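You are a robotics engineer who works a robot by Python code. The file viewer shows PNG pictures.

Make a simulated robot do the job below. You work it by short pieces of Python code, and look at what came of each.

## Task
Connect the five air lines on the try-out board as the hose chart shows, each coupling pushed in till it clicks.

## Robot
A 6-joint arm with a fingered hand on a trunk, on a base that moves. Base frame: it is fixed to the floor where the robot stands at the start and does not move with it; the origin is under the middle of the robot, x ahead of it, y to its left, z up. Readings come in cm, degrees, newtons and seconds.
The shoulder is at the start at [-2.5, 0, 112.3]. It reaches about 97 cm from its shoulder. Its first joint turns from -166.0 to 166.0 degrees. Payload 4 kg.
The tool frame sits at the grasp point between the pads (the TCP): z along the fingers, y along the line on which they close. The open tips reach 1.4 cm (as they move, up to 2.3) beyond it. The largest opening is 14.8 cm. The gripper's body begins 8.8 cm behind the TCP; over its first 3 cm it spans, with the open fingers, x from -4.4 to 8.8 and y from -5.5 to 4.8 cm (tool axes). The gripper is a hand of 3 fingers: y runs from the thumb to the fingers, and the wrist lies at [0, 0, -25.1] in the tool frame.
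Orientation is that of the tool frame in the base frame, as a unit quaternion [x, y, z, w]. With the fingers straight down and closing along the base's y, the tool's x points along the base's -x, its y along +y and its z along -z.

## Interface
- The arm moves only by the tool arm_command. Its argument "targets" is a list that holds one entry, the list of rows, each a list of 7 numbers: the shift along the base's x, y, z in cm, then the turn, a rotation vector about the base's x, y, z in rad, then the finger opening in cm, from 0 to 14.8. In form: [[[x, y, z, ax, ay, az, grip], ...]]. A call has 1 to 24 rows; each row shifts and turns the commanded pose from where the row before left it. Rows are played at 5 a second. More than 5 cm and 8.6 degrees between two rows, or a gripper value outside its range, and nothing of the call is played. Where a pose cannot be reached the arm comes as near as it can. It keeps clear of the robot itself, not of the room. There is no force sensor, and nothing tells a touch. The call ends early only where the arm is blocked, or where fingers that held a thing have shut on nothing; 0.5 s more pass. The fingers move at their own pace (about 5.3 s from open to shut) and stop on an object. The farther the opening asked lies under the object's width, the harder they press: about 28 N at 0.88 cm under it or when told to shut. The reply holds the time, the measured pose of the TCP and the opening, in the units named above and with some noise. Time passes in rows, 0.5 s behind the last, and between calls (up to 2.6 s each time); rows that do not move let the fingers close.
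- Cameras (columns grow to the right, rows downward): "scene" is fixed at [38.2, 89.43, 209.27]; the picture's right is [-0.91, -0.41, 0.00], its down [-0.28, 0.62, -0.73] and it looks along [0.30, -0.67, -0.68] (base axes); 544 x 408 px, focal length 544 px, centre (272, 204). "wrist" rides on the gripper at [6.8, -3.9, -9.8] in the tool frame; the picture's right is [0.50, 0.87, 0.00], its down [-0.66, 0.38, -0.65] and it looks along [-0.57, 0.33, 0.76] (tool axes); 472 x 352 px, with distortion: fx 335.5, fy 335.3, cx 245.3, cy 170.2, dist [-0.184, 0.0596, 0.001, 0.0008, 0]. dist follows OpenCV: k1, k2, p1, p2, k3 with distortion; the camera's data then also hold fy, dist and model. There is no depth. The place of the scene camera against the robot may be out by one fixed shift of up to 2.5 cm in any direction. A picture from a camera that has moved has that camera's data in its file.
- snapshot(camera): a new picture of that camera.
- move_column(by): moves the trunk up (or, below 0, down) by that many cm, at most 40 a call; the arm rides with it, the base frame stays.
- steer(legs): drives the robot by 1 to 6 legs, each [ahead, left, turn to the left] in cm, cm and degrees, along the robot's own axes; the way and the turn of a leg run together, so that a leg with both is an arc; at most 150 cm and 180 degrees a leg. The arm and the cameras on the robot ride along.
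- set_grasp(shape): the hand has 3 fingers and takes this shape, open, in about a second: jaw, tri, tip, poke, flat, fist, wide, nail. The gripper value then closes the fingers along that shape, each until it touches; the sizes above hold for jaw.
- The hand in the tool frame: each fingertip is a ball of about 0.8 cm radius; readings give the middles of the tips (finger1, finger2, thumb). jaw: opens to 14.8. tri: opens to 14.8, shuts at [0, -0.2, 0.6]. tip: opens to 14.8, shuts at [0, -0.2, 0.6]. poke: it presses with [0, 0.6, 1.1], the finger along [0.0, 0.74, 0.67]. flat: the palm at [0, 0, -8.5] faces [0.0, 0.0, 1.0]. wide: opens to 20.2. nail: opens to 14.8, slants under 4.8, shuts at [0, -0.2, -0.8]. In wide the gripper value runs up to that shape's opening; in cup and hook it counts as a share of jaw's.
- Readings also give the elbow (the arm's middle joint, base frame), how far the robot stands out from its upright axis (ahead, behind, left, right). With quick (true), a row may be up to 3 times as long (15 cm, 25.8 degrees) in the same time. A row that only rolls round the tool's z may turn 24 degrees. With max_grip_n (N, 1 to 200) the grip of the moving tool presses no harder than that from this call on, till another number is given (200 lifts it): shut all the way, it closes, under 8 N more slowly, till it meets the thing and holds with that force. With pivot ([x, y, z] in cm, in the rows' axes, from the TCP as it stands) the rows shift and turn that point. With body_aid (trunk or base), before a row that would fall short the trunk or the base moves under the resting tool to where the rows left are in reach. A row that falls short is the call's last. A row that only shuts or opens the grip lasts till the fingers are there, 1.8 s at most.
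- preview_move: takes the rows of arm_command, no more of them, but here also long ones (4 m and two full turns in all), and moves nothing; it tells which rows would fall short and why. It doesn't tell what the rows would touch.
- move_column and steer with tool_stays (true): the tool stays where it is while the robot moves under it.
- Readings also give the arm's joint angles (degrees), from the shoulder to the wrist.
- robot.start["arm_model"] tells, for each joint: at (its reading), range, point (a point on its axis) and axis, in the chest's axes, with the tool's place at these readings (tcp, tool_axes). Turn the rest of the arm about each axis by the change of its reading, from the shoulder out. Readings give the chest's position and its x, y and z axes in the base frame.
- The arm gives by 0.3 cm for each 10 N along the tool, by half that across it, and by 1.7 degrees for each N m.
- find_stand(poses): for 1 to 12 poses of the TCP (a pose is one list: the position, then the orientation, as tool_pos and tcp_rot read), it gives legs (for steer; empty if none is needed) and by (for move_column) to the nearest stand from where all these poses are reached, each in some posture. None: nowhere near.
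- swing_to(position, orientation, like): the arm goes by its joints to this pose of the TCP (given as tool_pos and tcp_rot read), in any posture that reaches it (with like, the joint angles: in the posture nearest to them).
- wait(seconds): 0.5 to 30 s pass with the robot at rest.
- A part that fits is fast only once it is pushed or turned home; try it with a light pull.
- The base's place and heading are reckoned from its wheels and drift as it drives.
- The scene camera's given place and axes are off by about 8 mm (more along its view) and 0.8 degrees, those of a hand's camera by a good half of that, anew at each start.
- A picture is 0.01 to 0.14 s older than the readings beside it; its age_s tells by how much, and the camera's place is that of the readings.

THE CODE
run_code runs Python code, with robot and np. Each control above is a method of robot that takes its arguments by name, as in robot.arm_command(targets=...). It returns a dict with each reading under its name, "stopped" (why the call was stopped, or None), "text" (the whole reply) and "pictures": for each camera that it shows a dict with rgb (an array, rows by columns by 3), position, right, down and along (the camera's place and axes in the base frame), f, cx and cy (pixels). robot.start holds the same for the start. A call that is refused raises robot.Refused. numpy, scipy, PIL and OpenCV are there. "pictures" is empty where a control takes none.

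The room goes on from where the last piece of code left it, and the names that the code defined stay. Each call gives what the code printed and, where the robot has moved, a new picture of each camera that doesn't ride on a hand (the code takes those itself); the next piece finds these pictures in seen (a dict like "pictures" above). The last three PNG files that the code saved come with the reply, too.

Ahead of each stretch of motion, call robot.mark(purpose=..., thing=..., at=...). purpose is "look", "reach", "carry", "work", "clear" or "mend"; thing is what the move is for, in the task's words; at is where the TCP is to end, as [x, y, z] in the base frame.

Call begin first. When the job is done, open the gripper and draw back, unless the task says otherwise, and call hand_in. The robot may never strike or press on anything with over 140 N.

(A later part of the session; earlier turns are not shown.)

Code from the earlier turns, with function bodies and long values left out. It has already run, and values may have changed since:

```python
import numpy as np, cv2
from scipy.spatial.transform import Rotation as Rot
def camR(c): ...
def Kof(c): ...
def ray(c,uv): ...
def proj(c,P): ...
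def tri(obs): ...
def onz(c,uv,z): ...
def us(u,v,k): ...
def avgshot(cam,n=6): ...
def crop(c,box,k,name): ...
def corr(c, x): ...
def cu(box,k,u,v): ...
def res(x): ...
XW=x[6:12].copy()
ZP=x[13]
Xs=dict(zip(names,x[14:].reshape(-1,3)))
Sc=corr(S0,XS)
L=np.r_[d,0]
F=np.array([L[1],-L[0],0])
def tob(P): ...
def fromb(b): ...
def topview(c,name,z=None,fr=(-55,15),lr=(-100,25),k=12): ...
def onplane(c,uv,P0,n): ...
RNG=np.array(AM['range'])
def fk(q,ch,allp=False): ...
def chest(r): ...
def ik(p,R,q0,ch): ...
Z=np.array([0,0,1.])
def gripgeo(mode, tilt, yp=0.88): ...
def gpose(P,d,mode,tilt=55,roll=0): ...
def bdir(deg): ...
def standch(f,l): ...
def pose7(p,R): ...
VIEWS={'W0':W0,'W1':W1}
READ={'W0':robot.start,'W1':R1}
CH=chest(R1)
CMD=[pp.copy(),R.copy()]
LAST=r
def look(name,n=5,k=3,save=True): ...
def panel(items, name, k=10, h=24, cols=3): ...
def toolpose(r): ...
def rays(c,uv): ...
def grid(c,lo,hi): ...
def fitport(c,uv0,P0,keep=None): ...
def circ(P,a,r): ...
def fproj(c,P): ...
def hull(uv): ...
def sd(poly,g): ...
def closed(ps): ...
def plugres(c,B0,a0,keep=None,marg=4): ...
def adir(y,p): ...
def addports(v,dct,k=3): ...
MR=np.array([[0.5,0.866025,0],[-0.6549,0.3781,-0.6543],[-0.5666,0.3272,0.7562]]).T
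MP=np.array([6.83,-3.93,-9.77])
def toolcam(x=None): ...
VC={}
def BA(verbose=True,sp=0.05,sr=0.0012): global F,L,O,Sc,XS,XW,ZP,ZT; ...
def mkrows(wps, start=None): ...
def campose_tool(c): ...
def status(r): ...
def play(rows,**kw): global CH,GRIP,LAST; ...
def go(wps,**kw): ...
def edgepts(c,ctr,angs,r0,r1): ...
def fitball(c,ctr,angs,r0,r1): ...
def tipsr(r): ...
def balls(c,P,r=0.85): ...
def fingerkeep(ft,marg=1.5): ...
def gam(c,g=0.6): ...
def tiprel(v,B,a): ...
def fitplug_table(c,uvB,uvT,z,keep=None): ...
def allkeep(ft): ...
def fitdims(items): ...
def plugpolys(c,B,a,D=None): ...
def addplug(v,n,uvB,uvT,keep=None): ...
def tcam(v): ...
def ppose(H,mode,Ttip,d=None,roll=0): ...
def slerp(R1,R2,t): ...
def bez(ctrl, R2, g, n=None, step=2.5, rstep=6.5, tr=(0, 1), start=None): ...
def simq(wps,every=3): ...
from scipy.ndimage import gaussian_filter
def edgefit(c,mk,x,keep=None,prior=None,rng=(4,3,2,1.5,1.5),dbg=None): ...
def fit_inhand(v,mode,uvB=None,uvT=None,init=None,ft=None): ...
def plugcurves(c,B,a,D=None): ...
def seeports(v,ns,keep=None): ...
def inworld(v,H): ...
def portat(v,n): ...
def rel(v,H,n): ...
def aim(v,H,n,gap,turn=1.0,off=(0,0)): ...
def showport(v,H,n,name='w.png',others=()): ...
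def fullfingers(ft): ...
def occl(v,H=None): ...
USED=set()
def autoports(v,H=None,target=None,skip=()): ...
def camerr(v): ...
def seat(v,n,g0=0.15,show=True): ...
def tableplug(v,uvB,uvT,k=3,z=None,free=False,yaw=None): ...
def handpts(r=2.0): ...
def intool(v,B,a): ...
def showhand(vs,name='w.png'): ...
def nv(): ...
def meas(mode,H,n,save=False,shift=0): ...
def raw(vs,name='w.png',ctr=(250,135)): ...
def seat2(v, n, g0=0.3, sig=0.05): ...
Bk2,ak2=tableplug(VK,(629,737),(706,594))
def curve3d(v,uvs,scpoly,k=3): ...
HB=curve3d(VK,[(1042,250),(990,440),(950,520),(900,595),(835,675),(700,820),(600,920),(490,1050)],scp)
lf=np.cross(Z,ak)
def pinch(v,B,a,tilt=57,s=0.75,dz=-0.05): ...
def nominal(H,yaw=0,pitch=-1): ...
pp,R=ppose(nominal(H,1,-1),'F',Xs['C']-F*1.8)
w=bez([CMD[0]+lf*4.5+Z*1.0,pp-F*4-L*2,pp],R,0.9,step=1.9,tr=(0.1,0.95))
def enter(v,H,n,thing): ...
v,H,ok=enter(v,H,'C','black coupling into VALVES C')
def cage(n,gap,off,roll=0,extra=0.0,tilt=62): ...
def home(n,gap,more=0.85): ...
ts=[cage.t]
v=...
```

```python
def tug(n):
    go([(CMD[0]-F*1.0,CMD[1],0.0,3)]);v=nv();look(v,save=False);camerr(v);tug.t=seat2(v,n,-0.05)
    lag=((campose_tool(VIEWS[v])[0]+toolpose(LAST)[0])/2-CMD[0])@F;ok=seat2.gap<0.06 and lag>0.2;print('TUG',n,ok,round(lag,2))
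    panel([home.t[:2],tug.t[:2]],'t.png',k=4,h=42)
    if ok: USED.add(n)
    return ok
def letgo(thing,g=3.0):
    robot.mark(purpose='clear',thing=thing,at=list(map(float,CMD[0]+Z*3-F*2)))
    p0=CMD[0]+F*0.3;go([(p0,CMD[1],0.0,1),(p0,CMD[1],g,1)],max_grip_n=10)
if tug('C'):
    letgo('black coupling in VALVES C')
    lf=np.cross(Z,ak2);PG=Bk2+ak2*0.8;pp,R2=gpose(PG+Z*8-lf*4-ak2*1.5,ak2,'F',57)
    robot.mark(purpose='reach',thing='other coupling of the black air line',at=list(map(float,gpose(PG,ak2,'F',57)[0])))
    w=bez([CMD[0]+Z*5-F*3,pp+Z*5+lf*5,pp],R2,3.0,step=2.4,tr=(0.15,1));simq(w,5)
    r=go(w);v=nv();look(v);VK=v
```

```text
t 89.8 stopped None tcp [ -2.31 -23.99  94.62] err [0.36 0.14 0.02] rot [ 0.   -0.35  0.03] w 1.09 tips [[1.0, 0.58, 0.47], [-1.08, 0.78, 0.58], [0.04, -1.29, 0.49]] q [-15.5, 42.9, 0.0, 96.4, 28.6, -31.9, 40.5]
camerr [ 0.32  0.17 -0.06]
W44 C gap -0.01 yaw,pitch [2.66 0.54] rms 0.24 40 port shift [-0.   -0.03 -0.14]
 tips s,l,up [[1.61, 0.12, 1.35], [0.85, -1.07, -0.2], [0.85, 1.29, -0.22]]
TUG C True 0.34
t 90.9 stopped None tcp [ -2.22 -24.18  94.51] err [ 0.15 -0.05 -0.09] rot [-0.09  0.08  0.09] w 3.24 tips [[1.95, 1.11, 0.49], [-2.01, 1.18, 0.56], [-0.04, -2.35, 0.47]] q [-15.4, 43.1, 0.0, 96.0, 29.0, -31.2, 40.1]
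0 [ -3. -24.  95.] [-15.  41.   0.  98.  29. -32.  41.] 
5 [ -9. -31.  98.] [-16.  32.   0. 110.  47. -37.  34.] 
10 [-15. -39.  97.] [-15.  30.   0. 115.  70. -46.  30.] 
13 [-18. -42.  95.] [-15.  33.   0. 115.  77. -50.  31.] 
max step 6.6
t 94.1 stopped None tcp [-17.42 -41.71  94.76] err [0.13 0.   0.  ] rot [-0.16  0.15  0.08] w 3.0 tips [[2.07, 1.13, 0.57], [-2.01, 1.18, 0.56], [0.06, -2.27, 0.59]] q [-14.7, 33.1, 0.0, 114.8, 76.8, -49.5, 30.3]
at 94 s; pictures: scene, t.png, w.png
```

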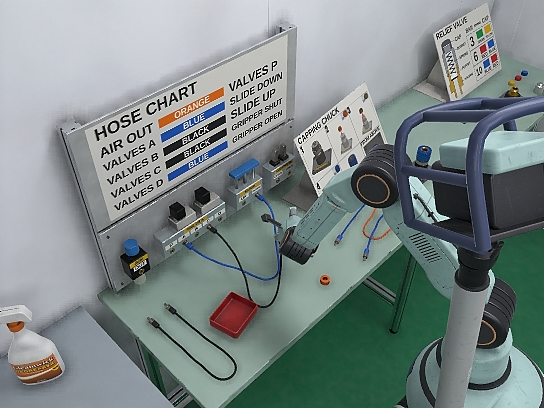

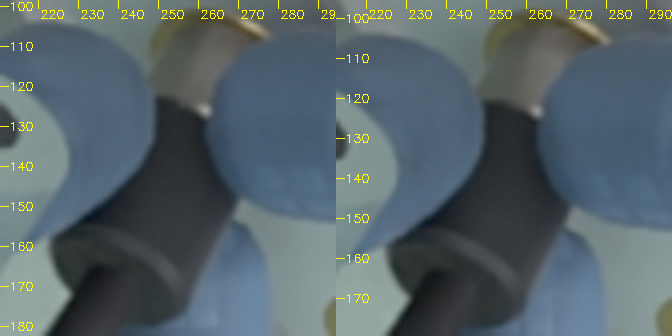

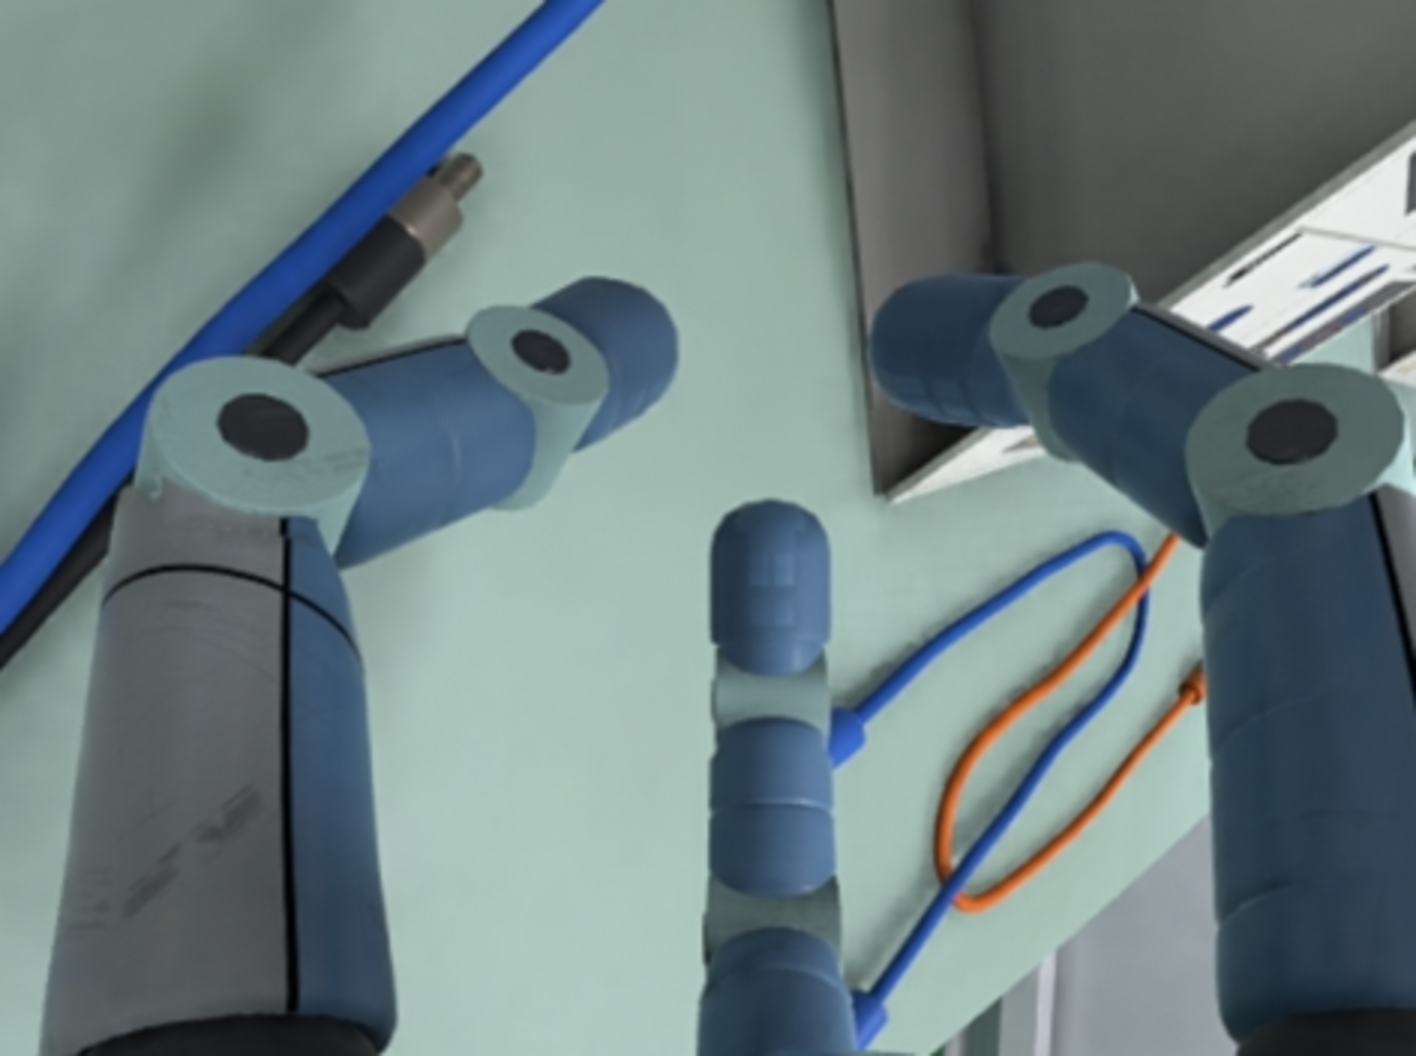

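```python
Bk2,ak2=tableplug(VK,(335,303),(472,163));panel([tableplug.t],'a.png',k=6,h=42)
SG0=fromb([-19.3,-57.6,85.2]);SGU=fromb([-4.2,-55.5,111.5])-SG0;SGE=fromb([-13.8,-99,85.2])-SG0
def dsign(P):
    P=np.atleast_2d(P)-SG0;u=np.clip(P@SGU/(SGU@SGU),0,1);e=np.clip(P@SGE/(SGE@SGE),0,1);return np.linalg.norm(P-u[:,None]*SGU-e[:,None]*SGE,axis=1)-0.3
def model(pp,R,q=None,r=2.0):
    hp=handpts(r);S={}
    for f in('f1','f2','th'):
        pts_=[hp[f+k] for k in('tip','k','m','b')]+[(hp[f+'b'][0]*[.5,.5,0]-Z*15,1.4)];S[f]=[(pp+R@(a*(1-t)+b*t),ra*(1-t)+rb*t) for (a,ra),(b,rb) in zip(pts_,pts_[1:]) for t in np.linspace(0,1,6)]
    S['body']=[(pp-R@Z*z,3.2) for z in np.arange(11,24,1.)]
    S['cam']=[(pp+R@hp['cam'][0],1.9)]+[(pp+R@(hp['cam'][0]*(1-t)+np.array([2.6,-1.5,-14])*t),1.2) for t in np.linspace(0,1,5)]
    if q is not None:
        J=fk(q,CH,True);fa=(J[4]-J[2])/np.linalg.norm(J[4]-J[2]);ax=np.cross(fa,R[:,2]);ax/=np.linalg.norm(ax)
        S['wrist']=[(J[4]+ax*t,4.4) for t in(-3,0,3)];S['fore']=[(J[4]*(1-t)+J[2]*t,4.5+2.5*t) for t in np.linspace(0,1,10)]
    return S
def clear(pp,R,q=None,r=2.0,hose=None):
    o={}
    for k,s in model(pp,R,q,r).items():
        P=np.array([a for a,b in s]);rr=np.array([b for a,b in s]);b=tob(P)
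        o[k]=[(dsign(P)-rr).min(),(b[:,2]-rr-85).min(),(np.where(b[:,2]+rr>92.4,0.1,4.6)-b[:,0]-rr).min()]+([(np.linalg.norm(P[:,None]-hose[None],axis=2).min(1)-rr-.3).min()] if hose is not None else [])
    return o
for tilt in(55,62):
    for ro in(65,75,85):
        pp,R=gpose(Xs['G2']-F*2.2,F,'F',tilt,ro);up=Rot.from_rotvec(-F*np.radians(ro)).apply(Z);pp=pp+up*(0.2 if tilt==55 else -0.55)
        q,e=ik(pp,R,[5,54,0,95,31,-64,-35],CH);o=clear(pp,R,q,hose=HB);print(tilt,ro,q.round(0),{k:np.round(v,1).tolist() for k,v in o.items()})
```

```text
W45 plug B [-14.58 -39.94  85.69] yaw -43.5 pitch 0.1 rms 0.16 77
55 65 [  6.  50.   0.  94.  33. -51. -24.] {'f1': [5.5, 9.4, -0.2, 6.8], 'f2': [-0.6, 9.9, 1.6, 11.2], 'th': [3.4, 4.5, 1.6, 8.8], 'body': [1.4, 9.1, 8.1, 7.3], 'cam': [7.1, 5.1, 6.6, 1.7], 'wrist': [10.8, 10.4, 16.7, 9.1], 'fore': [11.5, 11.2, 18.3, 10.2]}
55 75 [  5.  53.   0.  93.  34. -58. -32.] {'f1': [6.4, 9.0, -0.2, 5.8], 'f2': [0.1, 10.0, 1.6, 10.1], 'th': [3.7, 4.0, 1.6, 8.6], 'body': [2.0, 7.9, 8.1, 6.5], 'cam': [7.5, 2.9, 9.5, 3.4], 'wrist': [10.6, 7.8, 16.7, 7.1], 'fore': [11.5, 8.7, 18.3, 8.4]}
55 85 [  5.  56.   0.  91.  33. -66. -39.] {'f1': [7.1, 8.5, -0.2, 5.0], 'f2': [0.8, 10.0, 1.6, 9.2], 'th': [3.8, 3.6, 1.6, 8.4], 'body': [2.5, 6.6, 8.1, 5.9], 'cam': [7.7, 0.8, 10.6, 5.5], 'wrist': [10.2, 5.2, 16.7, 5.0], 'fore': [11.3, 6.0, 18.3, 6.7]}
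62 65 [ 10.  50.   0.  96.  19. -54. -15.] {'f1': [3.9, 9.1, 0.1, 7.8], 'f2': [-1.4, 9.6, 1.6, 13.0], 'th': [1.9, 3.9, 1.6, 10.8], 'body': [-0.3, 8.3, 8.9, 8.9], 'cam': [5.3, 4.4, 7.8, 3.6], 'wrist': [9.5, 9.4, 18.8, 10.2], 'fore': [10.0, 9.8, 20.1, 12.1]}
62 75 [  9.  53.   0.  95.  21. -60. -24.] {'f1': [4.6, 8.8, 0.1, 7.1], 'f2': [-1.0, 9.8, 1.6, 12.2], 'th': [2.0, 3.7, 1.6, 10.8], 'body': [0.2, 7.4, 8.9, 8.4], 'cam': [5.5, 2.5, 10.7, 5.0], 'wrist': [9.1, 7.4, 18.7, 8.8], 'fore': [9.8, 7.8, 20.1, 10.9]}
62 85 [  9.  56.   0.  94.  21. -66. -33.] {'f1': [5.2, 8.4, 0.1, 6.8], 'f2': [-0.6, 9.9, 1.6, 11.5], 'th': [1.9, 3.5, 1.6, 10.9], 'body': [0.6, 6.4, 8.9, 8.1], 'cam': [5.5, 0.7, 12.3, 6.9], 'wrist': [8.5, 5.3, 18.8, 7.6], 'fore': [9.5, 5.7, 20.1, 9.8]}
at 94 s; pictures: a.png
```

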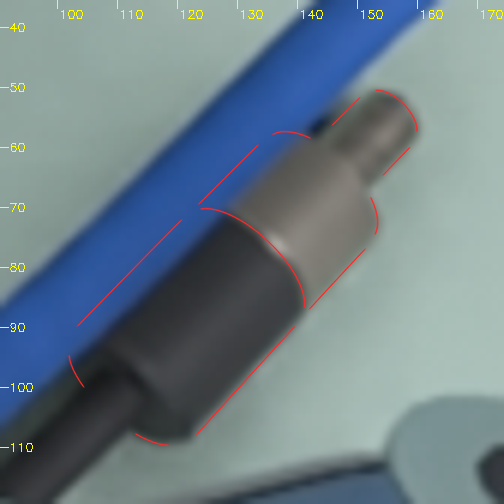

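```python
c45=corr(VIEWS[VK],XW)
panel([(c45,(298,162)),(c45,(452,55)),(VC['W1'],(140,53)),(VC['W1'],(81,208)),(Sc,(329,220)),(Sc,(295,140))],'a.png',k=12,h=16)
for mode in('F','T'):
  for tilt in(46,50,54):
    for ro in((80,86) if mode=='F' else (88,96)):
        up=Rot.from_rotvec(-F*np.radians(ro)).apply(Z);s=''
        for back,dl in((0,-.55),(0.7,-.55),(1.7,.2),(2.6,.2)):
            pp,R=gpose(Xs['G2']-F*(2.2+back)+up*dl,F,mode,tilt,ro)
            q,e=ik(pp,R,[5,54,0,95,31,-64,-35+120*(mode=='T')],CH);o=clear(pp,R,q,hose=HB);m=np.array(list(o.values()));s+=' %.1f'%m[:,0].min()
        print(mode,tilt,ro,'sign',s,'table %.1f'%m[:,1].min(),list(o)[m[:,1].argmin()],'hose %.1f'%m[:,3].min(),q.round(0))
```

```text
F 46 80 sign  1.2 0.7 0.3 -0.3 table 2.0 cam hose 4.0 [  2.  54.   0.  93.  47. -64. -41.]
F 46 86 sign  1.6 1.1 0.7 0.1 table 0.7 cam hose 4.3 [  2.  56.   0.  91.  46. -69. -44.]
F 50 80 sign  0.7 0.2 -0.1 -0.7 table 1.9 cam hose 4.5 [  3.  53.   0.  95.  41. -65. -37.]
F 50 86 sign  1.1 0.7 0.3 -0.3 table 0.7 cam hose 5.1 [  3.  55.   0.  94.  40. -69. -41.]
F 54 80 sign  0.2 -0.2 -0.5 -0.9 table 1.9 cam hose 5.0 [  5.  52.   0.  98.  34. -65. -34.]
F 54 86 sign  0.6 0.1 -0.1 -0.7 table 0.6 cam hose 5.6 [  5.  55.   0.  97.  34. -70. -38.]
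T 46 88 sign  1.7 1.2 0.8 0.2 table 3.6 f2 hose 3.8 [  2.  57.   0.  91.  46. -71.  75.]
T 46 96 sign  2.2 1.7 1.3 0.6 table 1.8 wrist hose 2.0 [  2.  61.   0.  89.  43. -77.  70.]
T 50 88 sign  1.2 0.8 0.5 -0.2 table 3.6 f2 hose 4.8 [  3.  56.   0.  94.  40. -71.  78.]
T 50 96 sign  1.8 1.2 1.0 0.3 table 2.1 wrist hose 3.4 [  3.  59.   0.  92.  38. -77.  73.]
T 54 88 sign  0.7 0.3 0.1 -0.6 table 3.6 f2 hose 5.6 [  5.  55.   0.  96.  34. -71.  81.]
T 54 96 sign  1.2 0.8 0.6 -0.0 table 2.4 wrist hose 4.9 [  5.  59.   0.  94.  32. -77.  75.]
at 94 s; pictures: a.png
```

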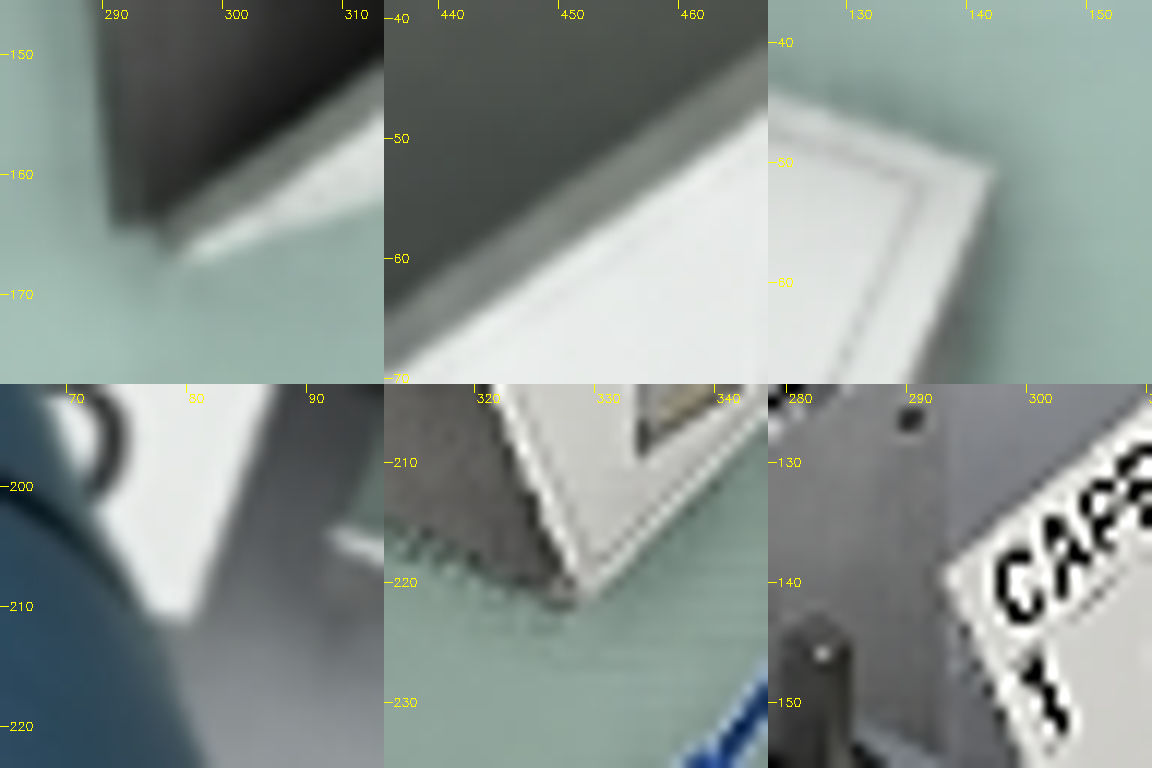

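```python
X0_,e=tri([(c45,(296,167)),(VC['W1'],(142.5,50.5)),(Sc,(329,221.5))]);print(tob(X0_),e)
X1_,e=tri([(VC['W1'],(80.3,211.7)),(Sc,(293.3,139.5))]);print(tob(X1_),e)
o_,d1=ray(c45,(296,167));_,d2=ray(c45,(467,47.5));n_=np.cross(d1,d2);n_/=np.linalg.norm(n_);print('off plane',(X0_-o_)@n_,(X1_-o_)@n_)
SGU=X1_-X0_;nb=np.cross(SGU,SGE);nb/=np.linalg.norm(nb);nb*=np.sign(nb@F);SG0=X0_+nb*0.2
def handpts(r=2.0):
    out={}
    for n,an in zip(('f1','f2','th'),np.radians([30,150,-90])):
        e=np.array([np.cos(an),np.sin(an),0])
        out[n+'tip']=(e*r+Z*.55,.85);out[n+'k']=(e*(r+1)-Z*1.1,1.0);out[n+'m']=(e*np.interp(r,[.8,2.6,8.2],[4.4,5.4,6.5])-Z*3.8,1.15);out[n+'b']=(e*3.7-Z*9,1.15)
    out['cam']=(MP-MR[:,2]*1.0,1.9)
    return out
for back,dl in((0,-.55),(0.7,-.55),(1.7,.2),(2.6,.2)):
    up=Rot.from_rotvec(-F*np.radians(83)).apply(Z);pp,R=gpose(Xs['G2']-F*(2.2+back)+up*dl,F,'F',50,83);print(back,{k:round(v[0],1) for k,v in clear(pp,R).items()})
lf=np.cross(Z,ak2);PG=Bk2+ak2*0.75;pp,R=gpose(PG,ak2,'F',50)
w=bez([pp-lf*4.3+Z*2.0-ak2*.8,pp-lf*2.5+Z*1.9-ak2*.6,pp+Z*1.8-ak2*0.6],R,3.0,step=1.6)
r=go(w);v=nv();look(v);camerr(v)
c=corr(VIEWS[v],XW);B,a=tableplug(v,*fproj(c,[Bk2,Bk2+4.2*ak2]),k=0);panel([tableplug.t],'a.png',k=6,h=45)
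```

```text
[-19.1  -57.39  85.57] [0.03376661409601595, 0.0982739590270452, 0.12668492203776188]
[ -4.24 -55.46 111.44] [0.07095661831565353, 0.07095661831564554]
off plane -0.0199678229840336 -0.06540350226869661
0 {'f1': np.float64(7.1), 'f2': np.float64(0.9), 'th': np.float64(4.0), 'body': np.float64(2.4), 'cam': np.float64(7.7)}
0.7 {'f1': np.float64(6.9), 'f2': np.float64(0.4), 'th': np.float64(3.7), 'body': np.float64(2.2), 'cam': np.float64(7.6)}
1.7 {'f1': np.float64(7.2), 'f2': np.float64(0.1), 'th': np.float64(3.6), 'body': np.float64(2.8), 'cam': np.float64(8.3)}
2.6 {'f1': np.float64(6.9), 'f2': np.float64(-0.6), 'th': np.float64(3.1), 'body': np.float64(2.7), 'cam': np.float64(8.2)}
t 95.9 stopped None tcp [-14.06 -40.    88.51] err [ 0.33  0.11 -0.04] rot [ 0.01  0.01 -0.26] w 2.99 tips [[2.07, 1.13, 0.57], [-2.01, 1.18, 0.56], [0.06, -2.27, 0.59]] q [-13.5, 41.5, 0.0, 105.0, 81.3, -42.3, 25.3]
camerr [ 0.13  0.22 -0.12]
W46 plug B [-14.56 -40.15  85.69] yaw -41.3 pitch -0.0 rms 0.29 56
at 96 s; pictures: scene, w.png, a.png
```

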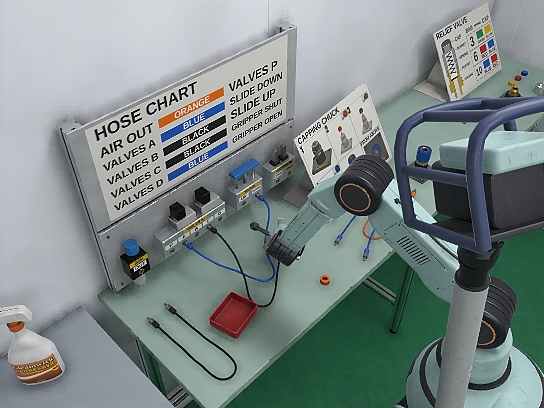

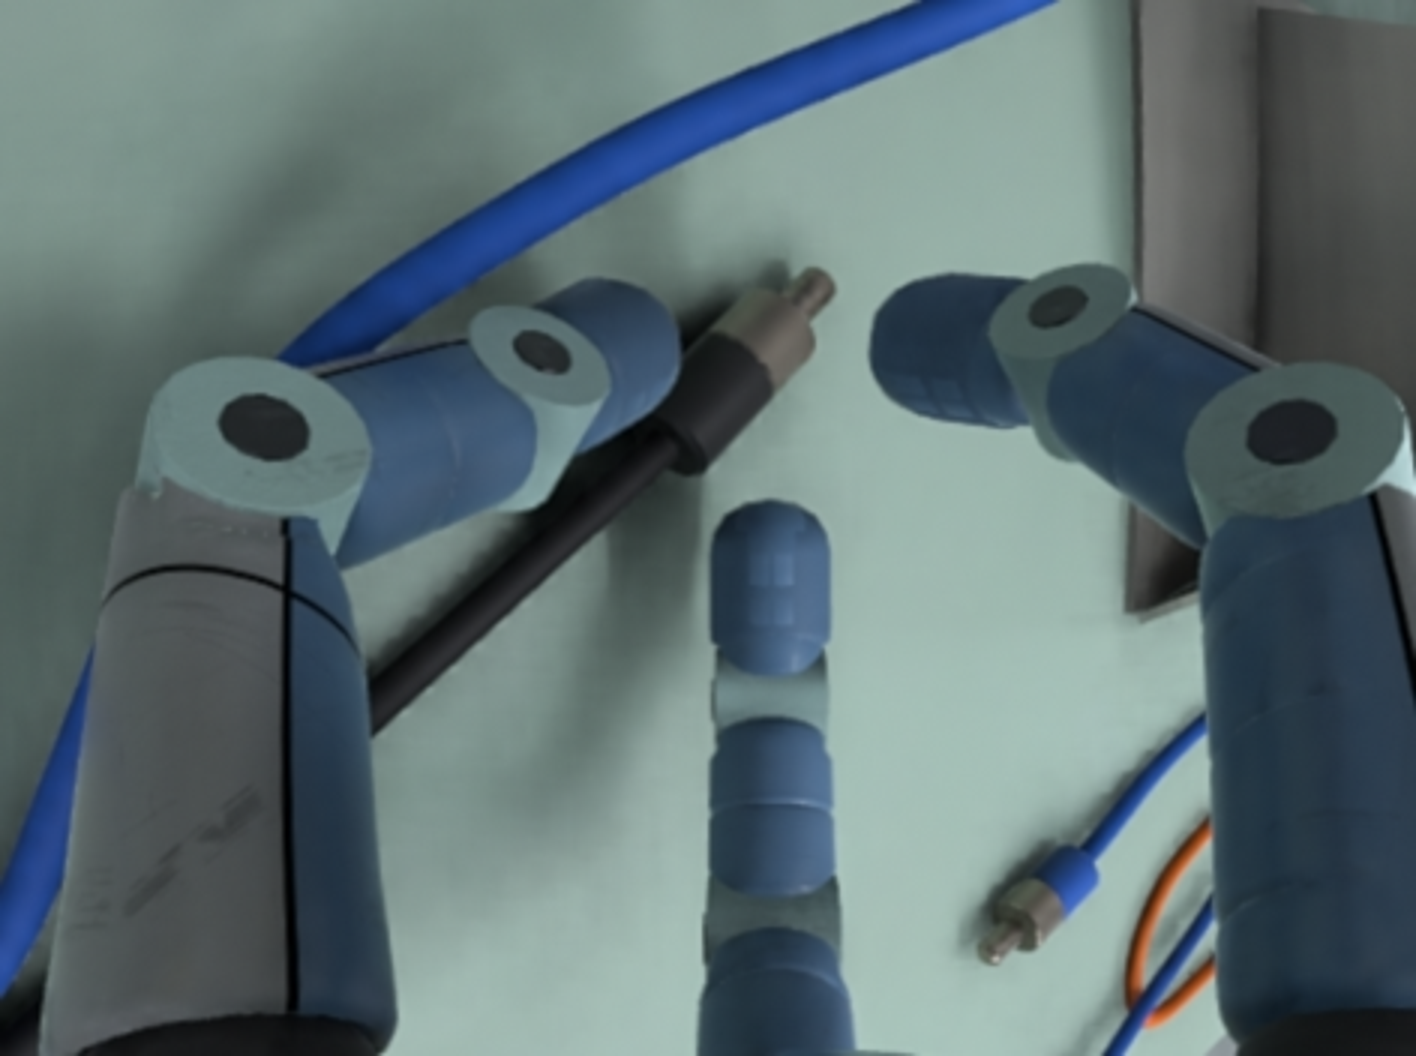

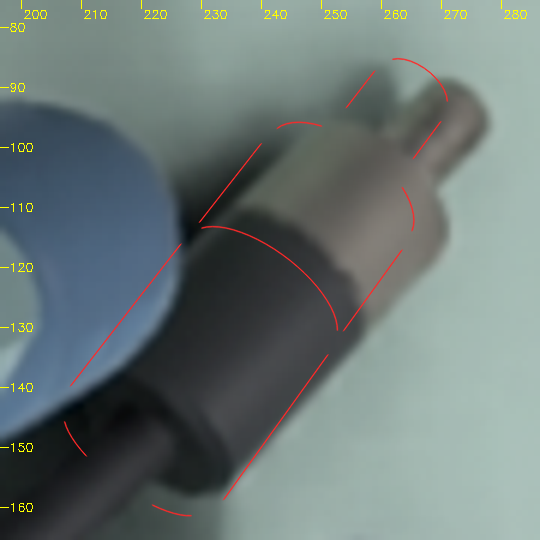

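```python
B,a=tableplug(v,(223,148),(274.5,92.5),k=0);panel([tableplug.t],'a.png',k=5,h=45)
if edgefit.rms<0.35: H=pinch(v,B,a,tilt=50)
```

```text
W46 plug B [-14.32 -40.31  85.69] yaw -48.3 pitch 0.1 rms 0.17 105
t 97.9 stopped None tcp [-13.62 -41.11  86.82] err [0.26 0.06 0.12] rot [-0.03 -0.16  0.31] w 1.82 tips [[0.75, 0.4, 0.12], [-1.05, 0.92, 0.4], [-0.04, -1.66, 0.32]] q [-13.0, 44.8, 0.0, 101.3, 85.3, -43.9, 24.7]
camerr [ 0.25  0.16 -0.04]
[1.62 0.07 1.54]
[ 1.01 -1.28  0.36]
[0.67 1.46 0.1 ]
W47 s 0.91 delta 0.14 yaw 3.1 pitch 14.0 tip [1.58 0.68 2.59] px [287.67  95.38] dists [1.3, 1.39, 1.39] rms 0.23 n 39
at 98 s; pictures: scene, a.png, w.png
```

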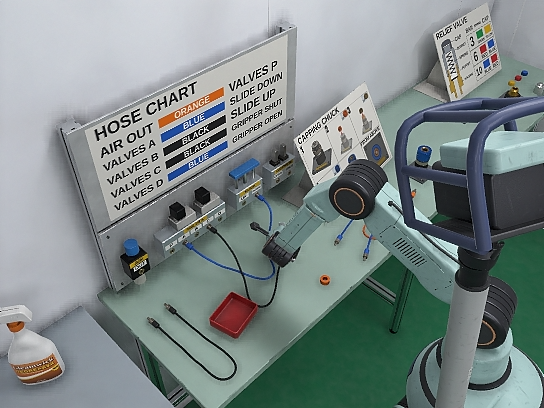

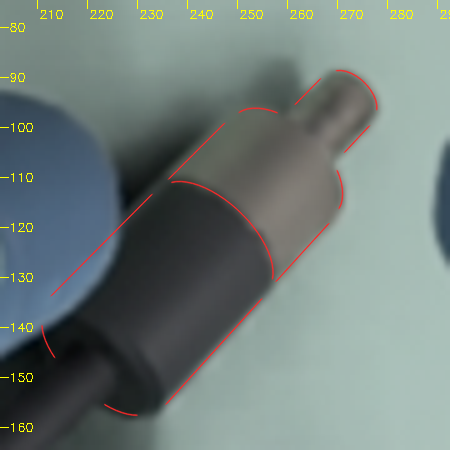

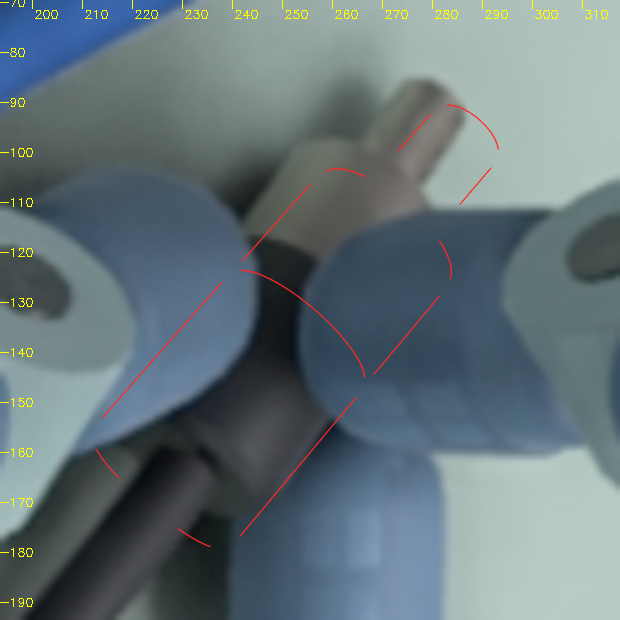

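```python
def coarse(c,B,a,keep,R_=9):
    I=255*(c['rgb']/255.)**0.7;I=np.concatenate([I.mean(-1,keepdims=True),2*(I-I.mean(-1,keepdims=True))],-1)
    gx=gaussian_filter(I,(0.8,0.8,0),order=(0,1,0));gy=gaussian_filter(I,(0.8,0.8,0),order=(1,0,0))
    C=plugcurves(c,B,a);cs=[fproj(c,k) for k in C];P=np.vstack(cs);t=np.vstack([np.gradient(k,axis=0) for k in cs]);t/=np.linalg.norm(t,axis=1)[:,None];n=np.c_[t[:,1],-t[:,0]];s=((np.vstack(C)-B)@a/4.2)[:,None]
    Hh,Ww=I.shape[:2];g=grid(c,P.min(0)-R_-2,P.max(0)+R_+2);M=np.zeros((Hh,Ww),bool);M[g[:,1],g[:,0]]=keep(g) if keep else True
    r=np.arange(-R_,R_+.1,1.5);D=np.array(np.meshgrid(r,r,r,r)).reshape(4,-1).T;e=fproj(c,[B,B+4.2*a]);d=(e[1]-e[0])/np.linalg.norm(e[1]-e[0]);D=D[np.abs((D[:,2:]-D[:,:2])@d)<7]
    Q=(P[None]+D[:,None,:2]*(1-s)[None]+D[:,None,2:]*s[None]).round().astype(int);u=Q[...,0].clip(0,Ww-1);v=Q[...,1].clip(0,Hh-1)
    gn=np.linalg.norm(gx[v,u]*n[None,:,0:1]+gy[v,u]*n[None,:,1:2],axis=2);gt=np.linalg.norm(gx[v,u]*t[None,:,0:1]+gy[v,u]*t[None,:,1:2],axis=2)
    sc=np.where(M[v,u],np.clip(gn-1.5*gt,0,8),2.0).sum(1);b=D[sc.argmax()];return e[0]+b[:2],e[1]+b[2:]
_fit=fit_inhand
def fit_inhand(v,mode,uvB=None,uvT=None,init=None,ft=None):
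    if init is not None: uvB,uvT=coarse(tcam(v),*init,fingerkeep(READ[v]['fingertips'])[0])
    return _fit(v,mode,uvB,uvT,None,ft)
H=fit_inhand('W47','F',init=intool('W47',B,a));showhand([('W47',H)])
Hn=nominal(H,1,5)
pp,R=ppose(Hn,'F',Xs['G2']-F*1.6+L*3.5,roll=83)
w=bez([CMD[0]-lf*3+ak2*2+Z*3,pp-F*5+L*8,pp],R,0.9,step=1.6,rstep=6,tr=(0.1,0.95))
def checkpath(w,hose=None,every=2,r=1.7):
    q=np.array(LAST['joint angles'])
    for i,x in enumerate(w):
        q,e=ik(x[0],x[1],q,CH);o=clear(x[0],x[1],q,r,hose);m=np.array(list(o.values()));bad=(q<RNG[:,0]-.01).any() or (q>RNG[:,1]+.01).any() or e>0.05
        if i%every==0 or i==len(w)-1 or bad: print(i,tob(x[0]).round(0),q.round(0),' '.join('%s %.1f(%s)'%(nm,m[:,j].min(),list(o)[m[:,j].argmin()]) for j,nm in enumerate(['sign','table','board','hose'][:m.shape[1]])),'BAD' if bad else '')
checkpath(w,HB)
```

```text
W47 s 0.59 delta 0.16 yaw 3.6 pitch 3.2 tip [1.38 0.5  3.28] px [280.19  89.7 ] dists [1.49, 1.39, 1.39] rms 0.29 n 74
0 [-14. -42.  87.] [-13.  44.   0. 102.  85. -44.  24.] sign 13.6(f1) table 0.1(f2) board 10.1(cam) hose 0.0(th) 
2 [-14. -42.  88.] [-12.  43.   0. 102.  85. -43.  24.] sign 12.7(f1) table 1.0(f2) board 10.1(cam) hose -0.1(th) 
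4 [-14. -43.  89.] [-12.  43.   0. 102.  85. -46.  17.] sign 11.7(f2) table 1.9(th) board 9.9(cam) hose -0.5(th) 
6 [-13. -44.  90.] [-12.  44.   0. 101.  83. -51.   9.] sign 10.3(f2) table 2.9(th) board 9.5(cam) hose -0.9(th) 
8 [-12. -46.  91.] [-11.  45.   0. 100.  80. -55.   0.] sign 9.0(f2) table 3.1(th) board 9.1(cam) hose 0.1(th) 
10 [-11. -47.  92.] [-11.  47.   0.  99.  76. -59.  -8.] sign 7.6(f2) table 3.3(th) board 8.6(f1) hose 1.2(th) 
12 [-10. -48.  93.] [ -9.  48.   0.  98.  70. -62. -16.] sign 6.2(f2) table 3.5(th) board 7.3(f1) hose 1.9(th) 
14 [ -8. -50.  94.] [ -8.  50.   0.  97.  64. -65. -23.] sign 4.8(f2) table 3.6(th) board 6.1(f1) hose 1.1(cam) 
16 [ -7. -51.  94.] [ -5.  52.   0.  97.  57. -67. -29.] sign 3.6(f2) table 3.5(cam) board 5.0(f1) hose -0.6(cam) 
18 [ -6. -52.  94.] [ -3.  53.   0.  97.  50. -69. -34.] sign 2.5(f2) table 2.2(cam) board 4.0(f1) hose 0.6(cam) 
20 [ -6. -53.  94.] [ -1.  54.   0.  96.  44. -70. -39.] sign 1.7(f2) table 1.2(cam) board 3.3(f1) hose 2.4(f1) 
22 [ -5. -54.  94.] [ -0.  54.   0.  95.  43. -69. -39.] sign 1.2(f2) table 1.2(cam) board 2.8(f1) hose 2.9(f1)
at 98 s; pictures: w.png
```

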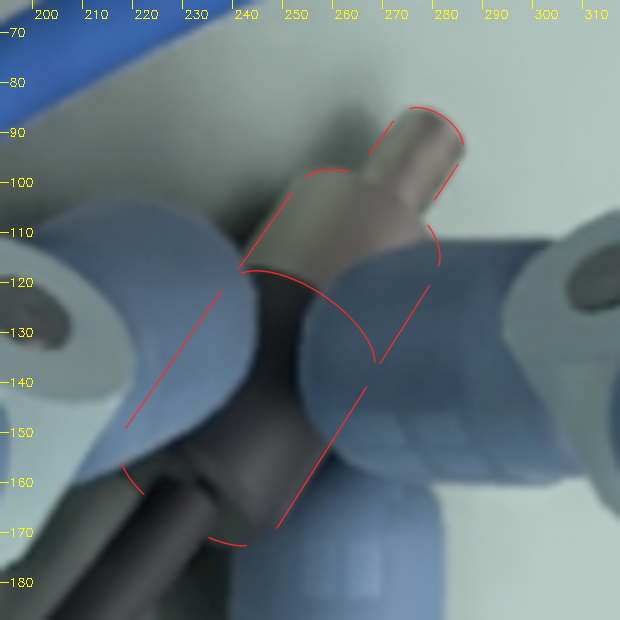

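```python
pp,R=ppose(Hn,'F',Xs['G2']-F*1.5+L*3.0,roll=82)
w=bez([CMD[0]-lf*5+ak2*3+Z*3,pp-F*3.5+L*1.5+Z*.3,pp],R,0.9,step=1.6,rstep=7,tr=(0.15,1.0));checkpath(w,HB)
```

```text
0 [-14. -42.  87.] [-13.  44.   0. 102.  85. -44.  25.] sign 13.5(f1) table 0.1(f2) board 10.2(cam) hose -0.1(th) 
2 [-14. -43.  88.] [-11.  43.   0. 103.  84. -43.  24.] sign 12.1(f1) table 0.8(f2) board 10.3(cam) hose -0.2(th) 
4 [-14. -45.  89.] [-10.  43.   0. 103.  83. -45.  19.] sign 10.6(f2) table 1.6(th) board 10.1(cam) hose -0.5(th) 
6 [-13. -46.  90.] [-10.  44.   0. 102.  80. -50.  10.] sign 8.6(f2) table 2.5(th) board 9.8(cam) hose 0.7(th) 
8 [-12. -48.  91.] [ -9.  45.   0. 101.  76. -55.   1.] sign 6.6(f2) table 2.6(th) board 9.5(cam) hose 2.1(th) 
10 [-11. -50.  92.] [ -8.  47.   0. 100.  70. -59.  -8.] sign 4.7(f2) table 2.8(th) board 8.8(f1) hose 1.4(cam) 
12 [-10. -51.  93.] [ -6.  49.   0.  99.  64. -63. -16.] sign 3.1(f2) table 3.0(th) board 7.3(f1) hose -0.5(cam) 
14 [ -8. -53.  94.] [ -4.  51.   0.  98.  57. -65. -24.] sign 1.8(f2) table 3.4(th) board 5.8(f1) hose -0.7(cam) 
16 [ -7. -54.  94.] [ -2.  52.   0.  97.  50. -67. -31.] sign 0.9(f2) table 2.8(cam) board 4.4(f1) hose 1.1(cam) 
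18 [ -5. -55.  94.] [ -0.  53.   0.  96.  45. -68. -37.] sign 0.6(f2) table 1.8(cam) board 3.2(f1) hose 2.7(cam) 
19 [ -5. -55.  94.] [  0.  54.   0.  95.  43. -68. -39.] sign 0.8(f2) table 1.4(cam) board 2.7(f1) hose 3.3(cam)
at 98 s; pictures: none, as the robot has not moved
```

```python
from scipy.interpolate import PchipInterpolator
def viapath(keys,g,step=1.7,rstep=6.5,start=None,ease=0.4):
    # smooth path through key poses [(p,R),...]
    from scipy.interpolate import CubicSpline
    from scipy.spatial.transform import RotationSpline
    p0,R0=CMD if start is None else start;P=np.array([p0]+[k[0] for k in keys]);Rs=Rot.from_matrix([R0]+[k[1] for k in keys])
    d=[max(np.linalg.norm(P[i+1]-P[i])/step,np.degrees((Rs[i+1]*Rs[i].inv()).magnitude())/rstep,.3) for i in range(len(P)-1)];t=np.r_[0,np.cumsum(d)]
    n=int(np.ceil(t[-1]*1.25));u=np.arange(1,n+1)/n;u=((1-ease)*u+ease*(3*u*u-2*u**3))*t[-1];u[-1]=t[-1]
    Pp=PchipInterpolator(t,tob(P))(u);RR=RotationSpline(t,Rs)(u).as_matrix()
    return [(fromb(Pp[i]),RR[i],g,1) for i in range(n)]
HBd=np.array([np.interp(np.linspace(0,7,30),range(8),HB[:,j]) for j in range(3)]).T
best=[]
for ro in(45,58,70):
    b=None
    for f_ in(-1.5,-3,-5,-7):
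        for l_ in(-52,-53.5,-55,-56.5,-58):
            for yw in(0,-12,-24,10):
                for z_ in(93,94.2,96):
                    p_,R_=ppose(Hn,'F',fromb([f_,l_,z_]),bdir(yw),ro);m=np.array(list(clear(p_,R_,None,1.7,HBd).values())).min(0);s=m.min()
                    if b is None or s>b[0]: b=(s,f_,l_,yw,z_,m)
    print(ro,b)
```

```text
45 (np.float64(3.775382942444442), -7, -52, -24, 96, array([3.89, 7.85, 6.86, 3.78]))
58 (np.float64(2.6388629506156334), -7, -52, -24, 96, array([4.1 , 6.99, 6.45, 2.64]))
70 (np.float64(2.1686821829335035), -5, -52, -24, 96, array([4.92, 5.84, 4.18, 2.17]))
at 98 s; pictures: none, as the robot has not moved
```

```python
def key(H,f,l,z,yw,ro=0): return ppose(H,'F',fromb([f,l,z]),bdir(yw),ro)
keys=[key(Hn,-12,-48.5,89.5,-46,0),key(Hn,-8,-53,95.5,-24,38),key(Hn,-3.5,-54.3,97,-4,68),key(Hn,-1.5,-55.7,ZP,0,82)]
w=viapath(keys,0.9,rstep=7);checkpath(w,HBd);print(len(mkrows(w)))
```

```text
0 [-14. -42.  87.] [-12.  44.   0. 103.  85. -43.  25.] sign 13.1(f1) table 0.4(f2) board 10.3(cam) hose -0.4(th) 
2 [-14. -44.  89.] [-10.  41.   0. 105.  82. -42.  26.] sign 11.1(f1) table 1.7(f2) board 10.7(cam) hose -0.9(th) 
4 [-14. -46.  90.] [ -8.  39.   0. 106.  81. -40.  24.] sign 9.1(f1) table 3.2(f2) board 10.8(cam) hose 0.4(th) 
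6 [-14. -47.  92.] [ -6.  37.   0. 106.  83. -40.  15.] sign 7.3(f1) table 4.9(th) board 10.5(cam) hose 1.8(th) 
8 [-13. -49.  94.] [ -6.  37.   0. 104.  86. -42.  -2.] sign 5.4(f2) table 6.6(th) board 9.5(cam) hose 3.0(th) 
10 [-12. -50.  96.] [ -5.  37.   0. 101.  84. -46. -18.] sign 3.6(f2) table 7.8(th) board 8.9(cam) hose 4.2(th) 
12 [-10. -51.  96.] [ -5.  39.   0. 101.  77. -49. -27.] sign 2.4(f2) table 7.8(th) board 7.7(f1) hose 4.3(cam) 
14 [ -9. -52.  97.] [ -4.  40.   0. 101.  66. -52. -30.] sign 1.7(f2) table 7.8(th) board 6.7(f1) hose 2.5(cam) 
16 [ -8. -53.  97.] [ -2.  43.   0. 101.  57. -56. -32.] sign 1.1(f2) table 7.6(th) board 5.3(f1) hose 0.6(cam) 
18 [ -6. -54.  97.] [ -1.  46.   0. 100.  50. -61. -35.] sign 0.6(f2) table 6.3(cam) board 4.1(f1) hose -0.8(cam) 
20 [ -5. -54.  95.] [ -0.  52.   0.  97.  45. -66. -38.] sign 0.4(f2) table 2.9(cam) board 3.1(f1) hose 1.7(cam) 
21 [ -5. -55.  94.] [  0.  54.   0.  95.  43. -68. -39.] sign 0.8(f2) table 1.4(cam) board 2.7(f1) hose 3.3(cam) 
26
at 98 s; pictures: none, as the robot has not moved
```

```python
keys=[key(Hn,-13.5,-48.5,88.8,-44,0),key(Hn,-12.5,-52.5,93.5,-22,42),key(Hn,-8,-53,94.3,-3,79),key(Hn,-1.5,-55.7,ZP,0,82)]
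w=viapath(keys,0.9,rstep=7,step=2,ease=0.3);checkpath(w,HBd);print(len(mkrows(w)))
```

```text
0 [-14. -42.  87.] [-12.  43.   0. 104.  83. -43.  26.] sign 12.8(f1) table 0.4(f2) board 10.7(cam) hose -0.9(th) 
2 [-16. -45.  89.] [ -9.  40.   0. 108.  78. -41.  29.] sign 10.4(f1) table 1.7(f2) board 12.1(cam) hose 0.4(th) 
4 [-16. -46.  90.] [ -7.  37.   0. 111.  74. -40.  28.] sign 8.4(f1) table 3.0(th) board 12.8(cam) hose 2.1(th) 
6 [-16. -48.  91.] [ -6.  36.   0. 111.  75. -40.  19.] sign 7.0(f1) table 4.2(th) board 12.7(cam) hose 3.5(th) 
8 [-16. -49.  93.] [ -5.  35.   0. 111.  77. -42.   6.] sign 5.6(f2) table 5.4(th) board 12.7(cam) hose 4.9(th) 
10 [-16. -50.  94.] [ -6.  36.   0. 110.  77. -47.  -8.] sign 4.5(f2) table 5.9(th) board 13.0(f1) hose 5.5(cam) 
12 [-15. -51.  94.] [ -6.  38.   0. 110.  72. -54. -17.] sign 3.8(f2) table 5.5(th) board 12.6(f1) hose 3.7(cam) 
14 [-15. -51.  94.] [ -7.  42.   0. 111.  65. -62. -23.] sign 3.2(f2) table 4.8(th) board 12.2(f1) hose 1.7(cam) 
16 [-13. -51.  94.] [ -6.  45.   0. 110.  57. -69. -28.] sign 2.7(f2) table 4.0(cam) board 11.1(f1) hose 0.9(cam) 
18 [-12. -52.  95.] [ -4.  48.   0. 108.  51. -73. -32.] sign 2.4(f2) table 2.5(cam) board 9.6(f1) hose 1.5(cam) 
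20 [-10. -52.  94.] [ -3.  50.   0. 106.  47. -74. -35.] sign 2.1(f2) table 1.8(cam) board 7.8(f1) hose 2.1(cam) 
22 [ -8. -54.  94.] [ -1.  52.   0. 101.  45. -71. -37.] sign 1.2(f2) table 1.6(cam) board 5.3(f1) hose 2.6(cam) 
24 [ -5. -55.  94.] [  0.  54.   0.  95.  43. -68. -39.] sign 0.8(f2) table 1.4(cam) board 2.7(f1) hose 3.3(cam) 
30
at 98 s; pictures: none, as the robot has not moved
```

```python
def viapath(keys,g,step=2.0,rstep=7.5,start=None,ease=0.35):
    from scipy.spatial.transform import RotationSpline
    p0,R0=CMD if start is None else start;P=np.array([p0]+[k[0] for k in keys]);Rs=Rot.from_matrix([R0]+[k[1] for k in keys])
    d=[max(np.linalg.norm(P[i+1]-P[i])/step,np.degrees((Rs[i+1]*Rs[i].inv()).magnitude())/rstep,.3) for i in range(len(P)-1)];t=np.r_[0,np.cumsum(d)]
    fp=PchipInterpolator(t,tob(P));fr=RotationSpline(t,Rs);tt=np.linspace(0,t[-1],300);Rr=fr(tt)
    s=np.r_[0,np.cumsum(np.maximum(np.linalg.norm(np.diff(fp(tt),axis=0),axis=1)/step,np.degrees((Rr[1:]*Rr[:-1].inv()).magnitude())/rstep))]
    n=max(2,int(np.ceil(s[-1]+2)));sp=np.ones(n);sp[0]=sp[-1]=0.35
    if n>4: sp[1]=sp[-2]=0.7
    u=np.interp(np.cumsum(sp)/sp.sum()*s[-1],s,tt);u[-1]=t[-1];Pp=fp(u);RR=fr(u).as_matrix()
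    return [(fromb(Pp[i]),RR[i],g,1) for i in range(n)]
w=viapath(keys,0.9);print(len(mkrows(w)))
robot.mark(purpose='carry',thing='black air line coupling to GRIPPER SHUT',at=list(map(float,key(Hn,-0.3,-58.7,ZP,0,82)[0])))
r=go(w);v,H,e=meas('F',H,'G2',save=True);showport(v,H,'G2','a.png')
```

```text
21
t 102.7 stopped None tcp [ -4.76 -54.9   94.44] err [ 0.19 -0.08  0.13] rot [-0.24  0.09  0.17] w 1.43 tips [[0.42, 0.25, 0.19], [-0.93, 0.92, 0.52], [0.05, -1.49, 0.53]] q [0.4, 54.3, 0.0, 94.8, 43.0, -68.2, -39.0]
W48 s 0.71 delta 0.25 yaw 1.2 pitch -4.2 tip [0.97 0.45 3.66] px [273.7   92.43] dists [1.29, 1.34, 1.3] rms 0.29 n 66
W48 ports {'G2': [0.3, 0.4]}
tip-port (f,l,z) [-1.32  2.52 -0.17] yaw,pitch [-8.85 -1.54]
camerr [ 0.14  0.17 -0.06]
at 103 s; pictures: scene, w.png, a.png
```

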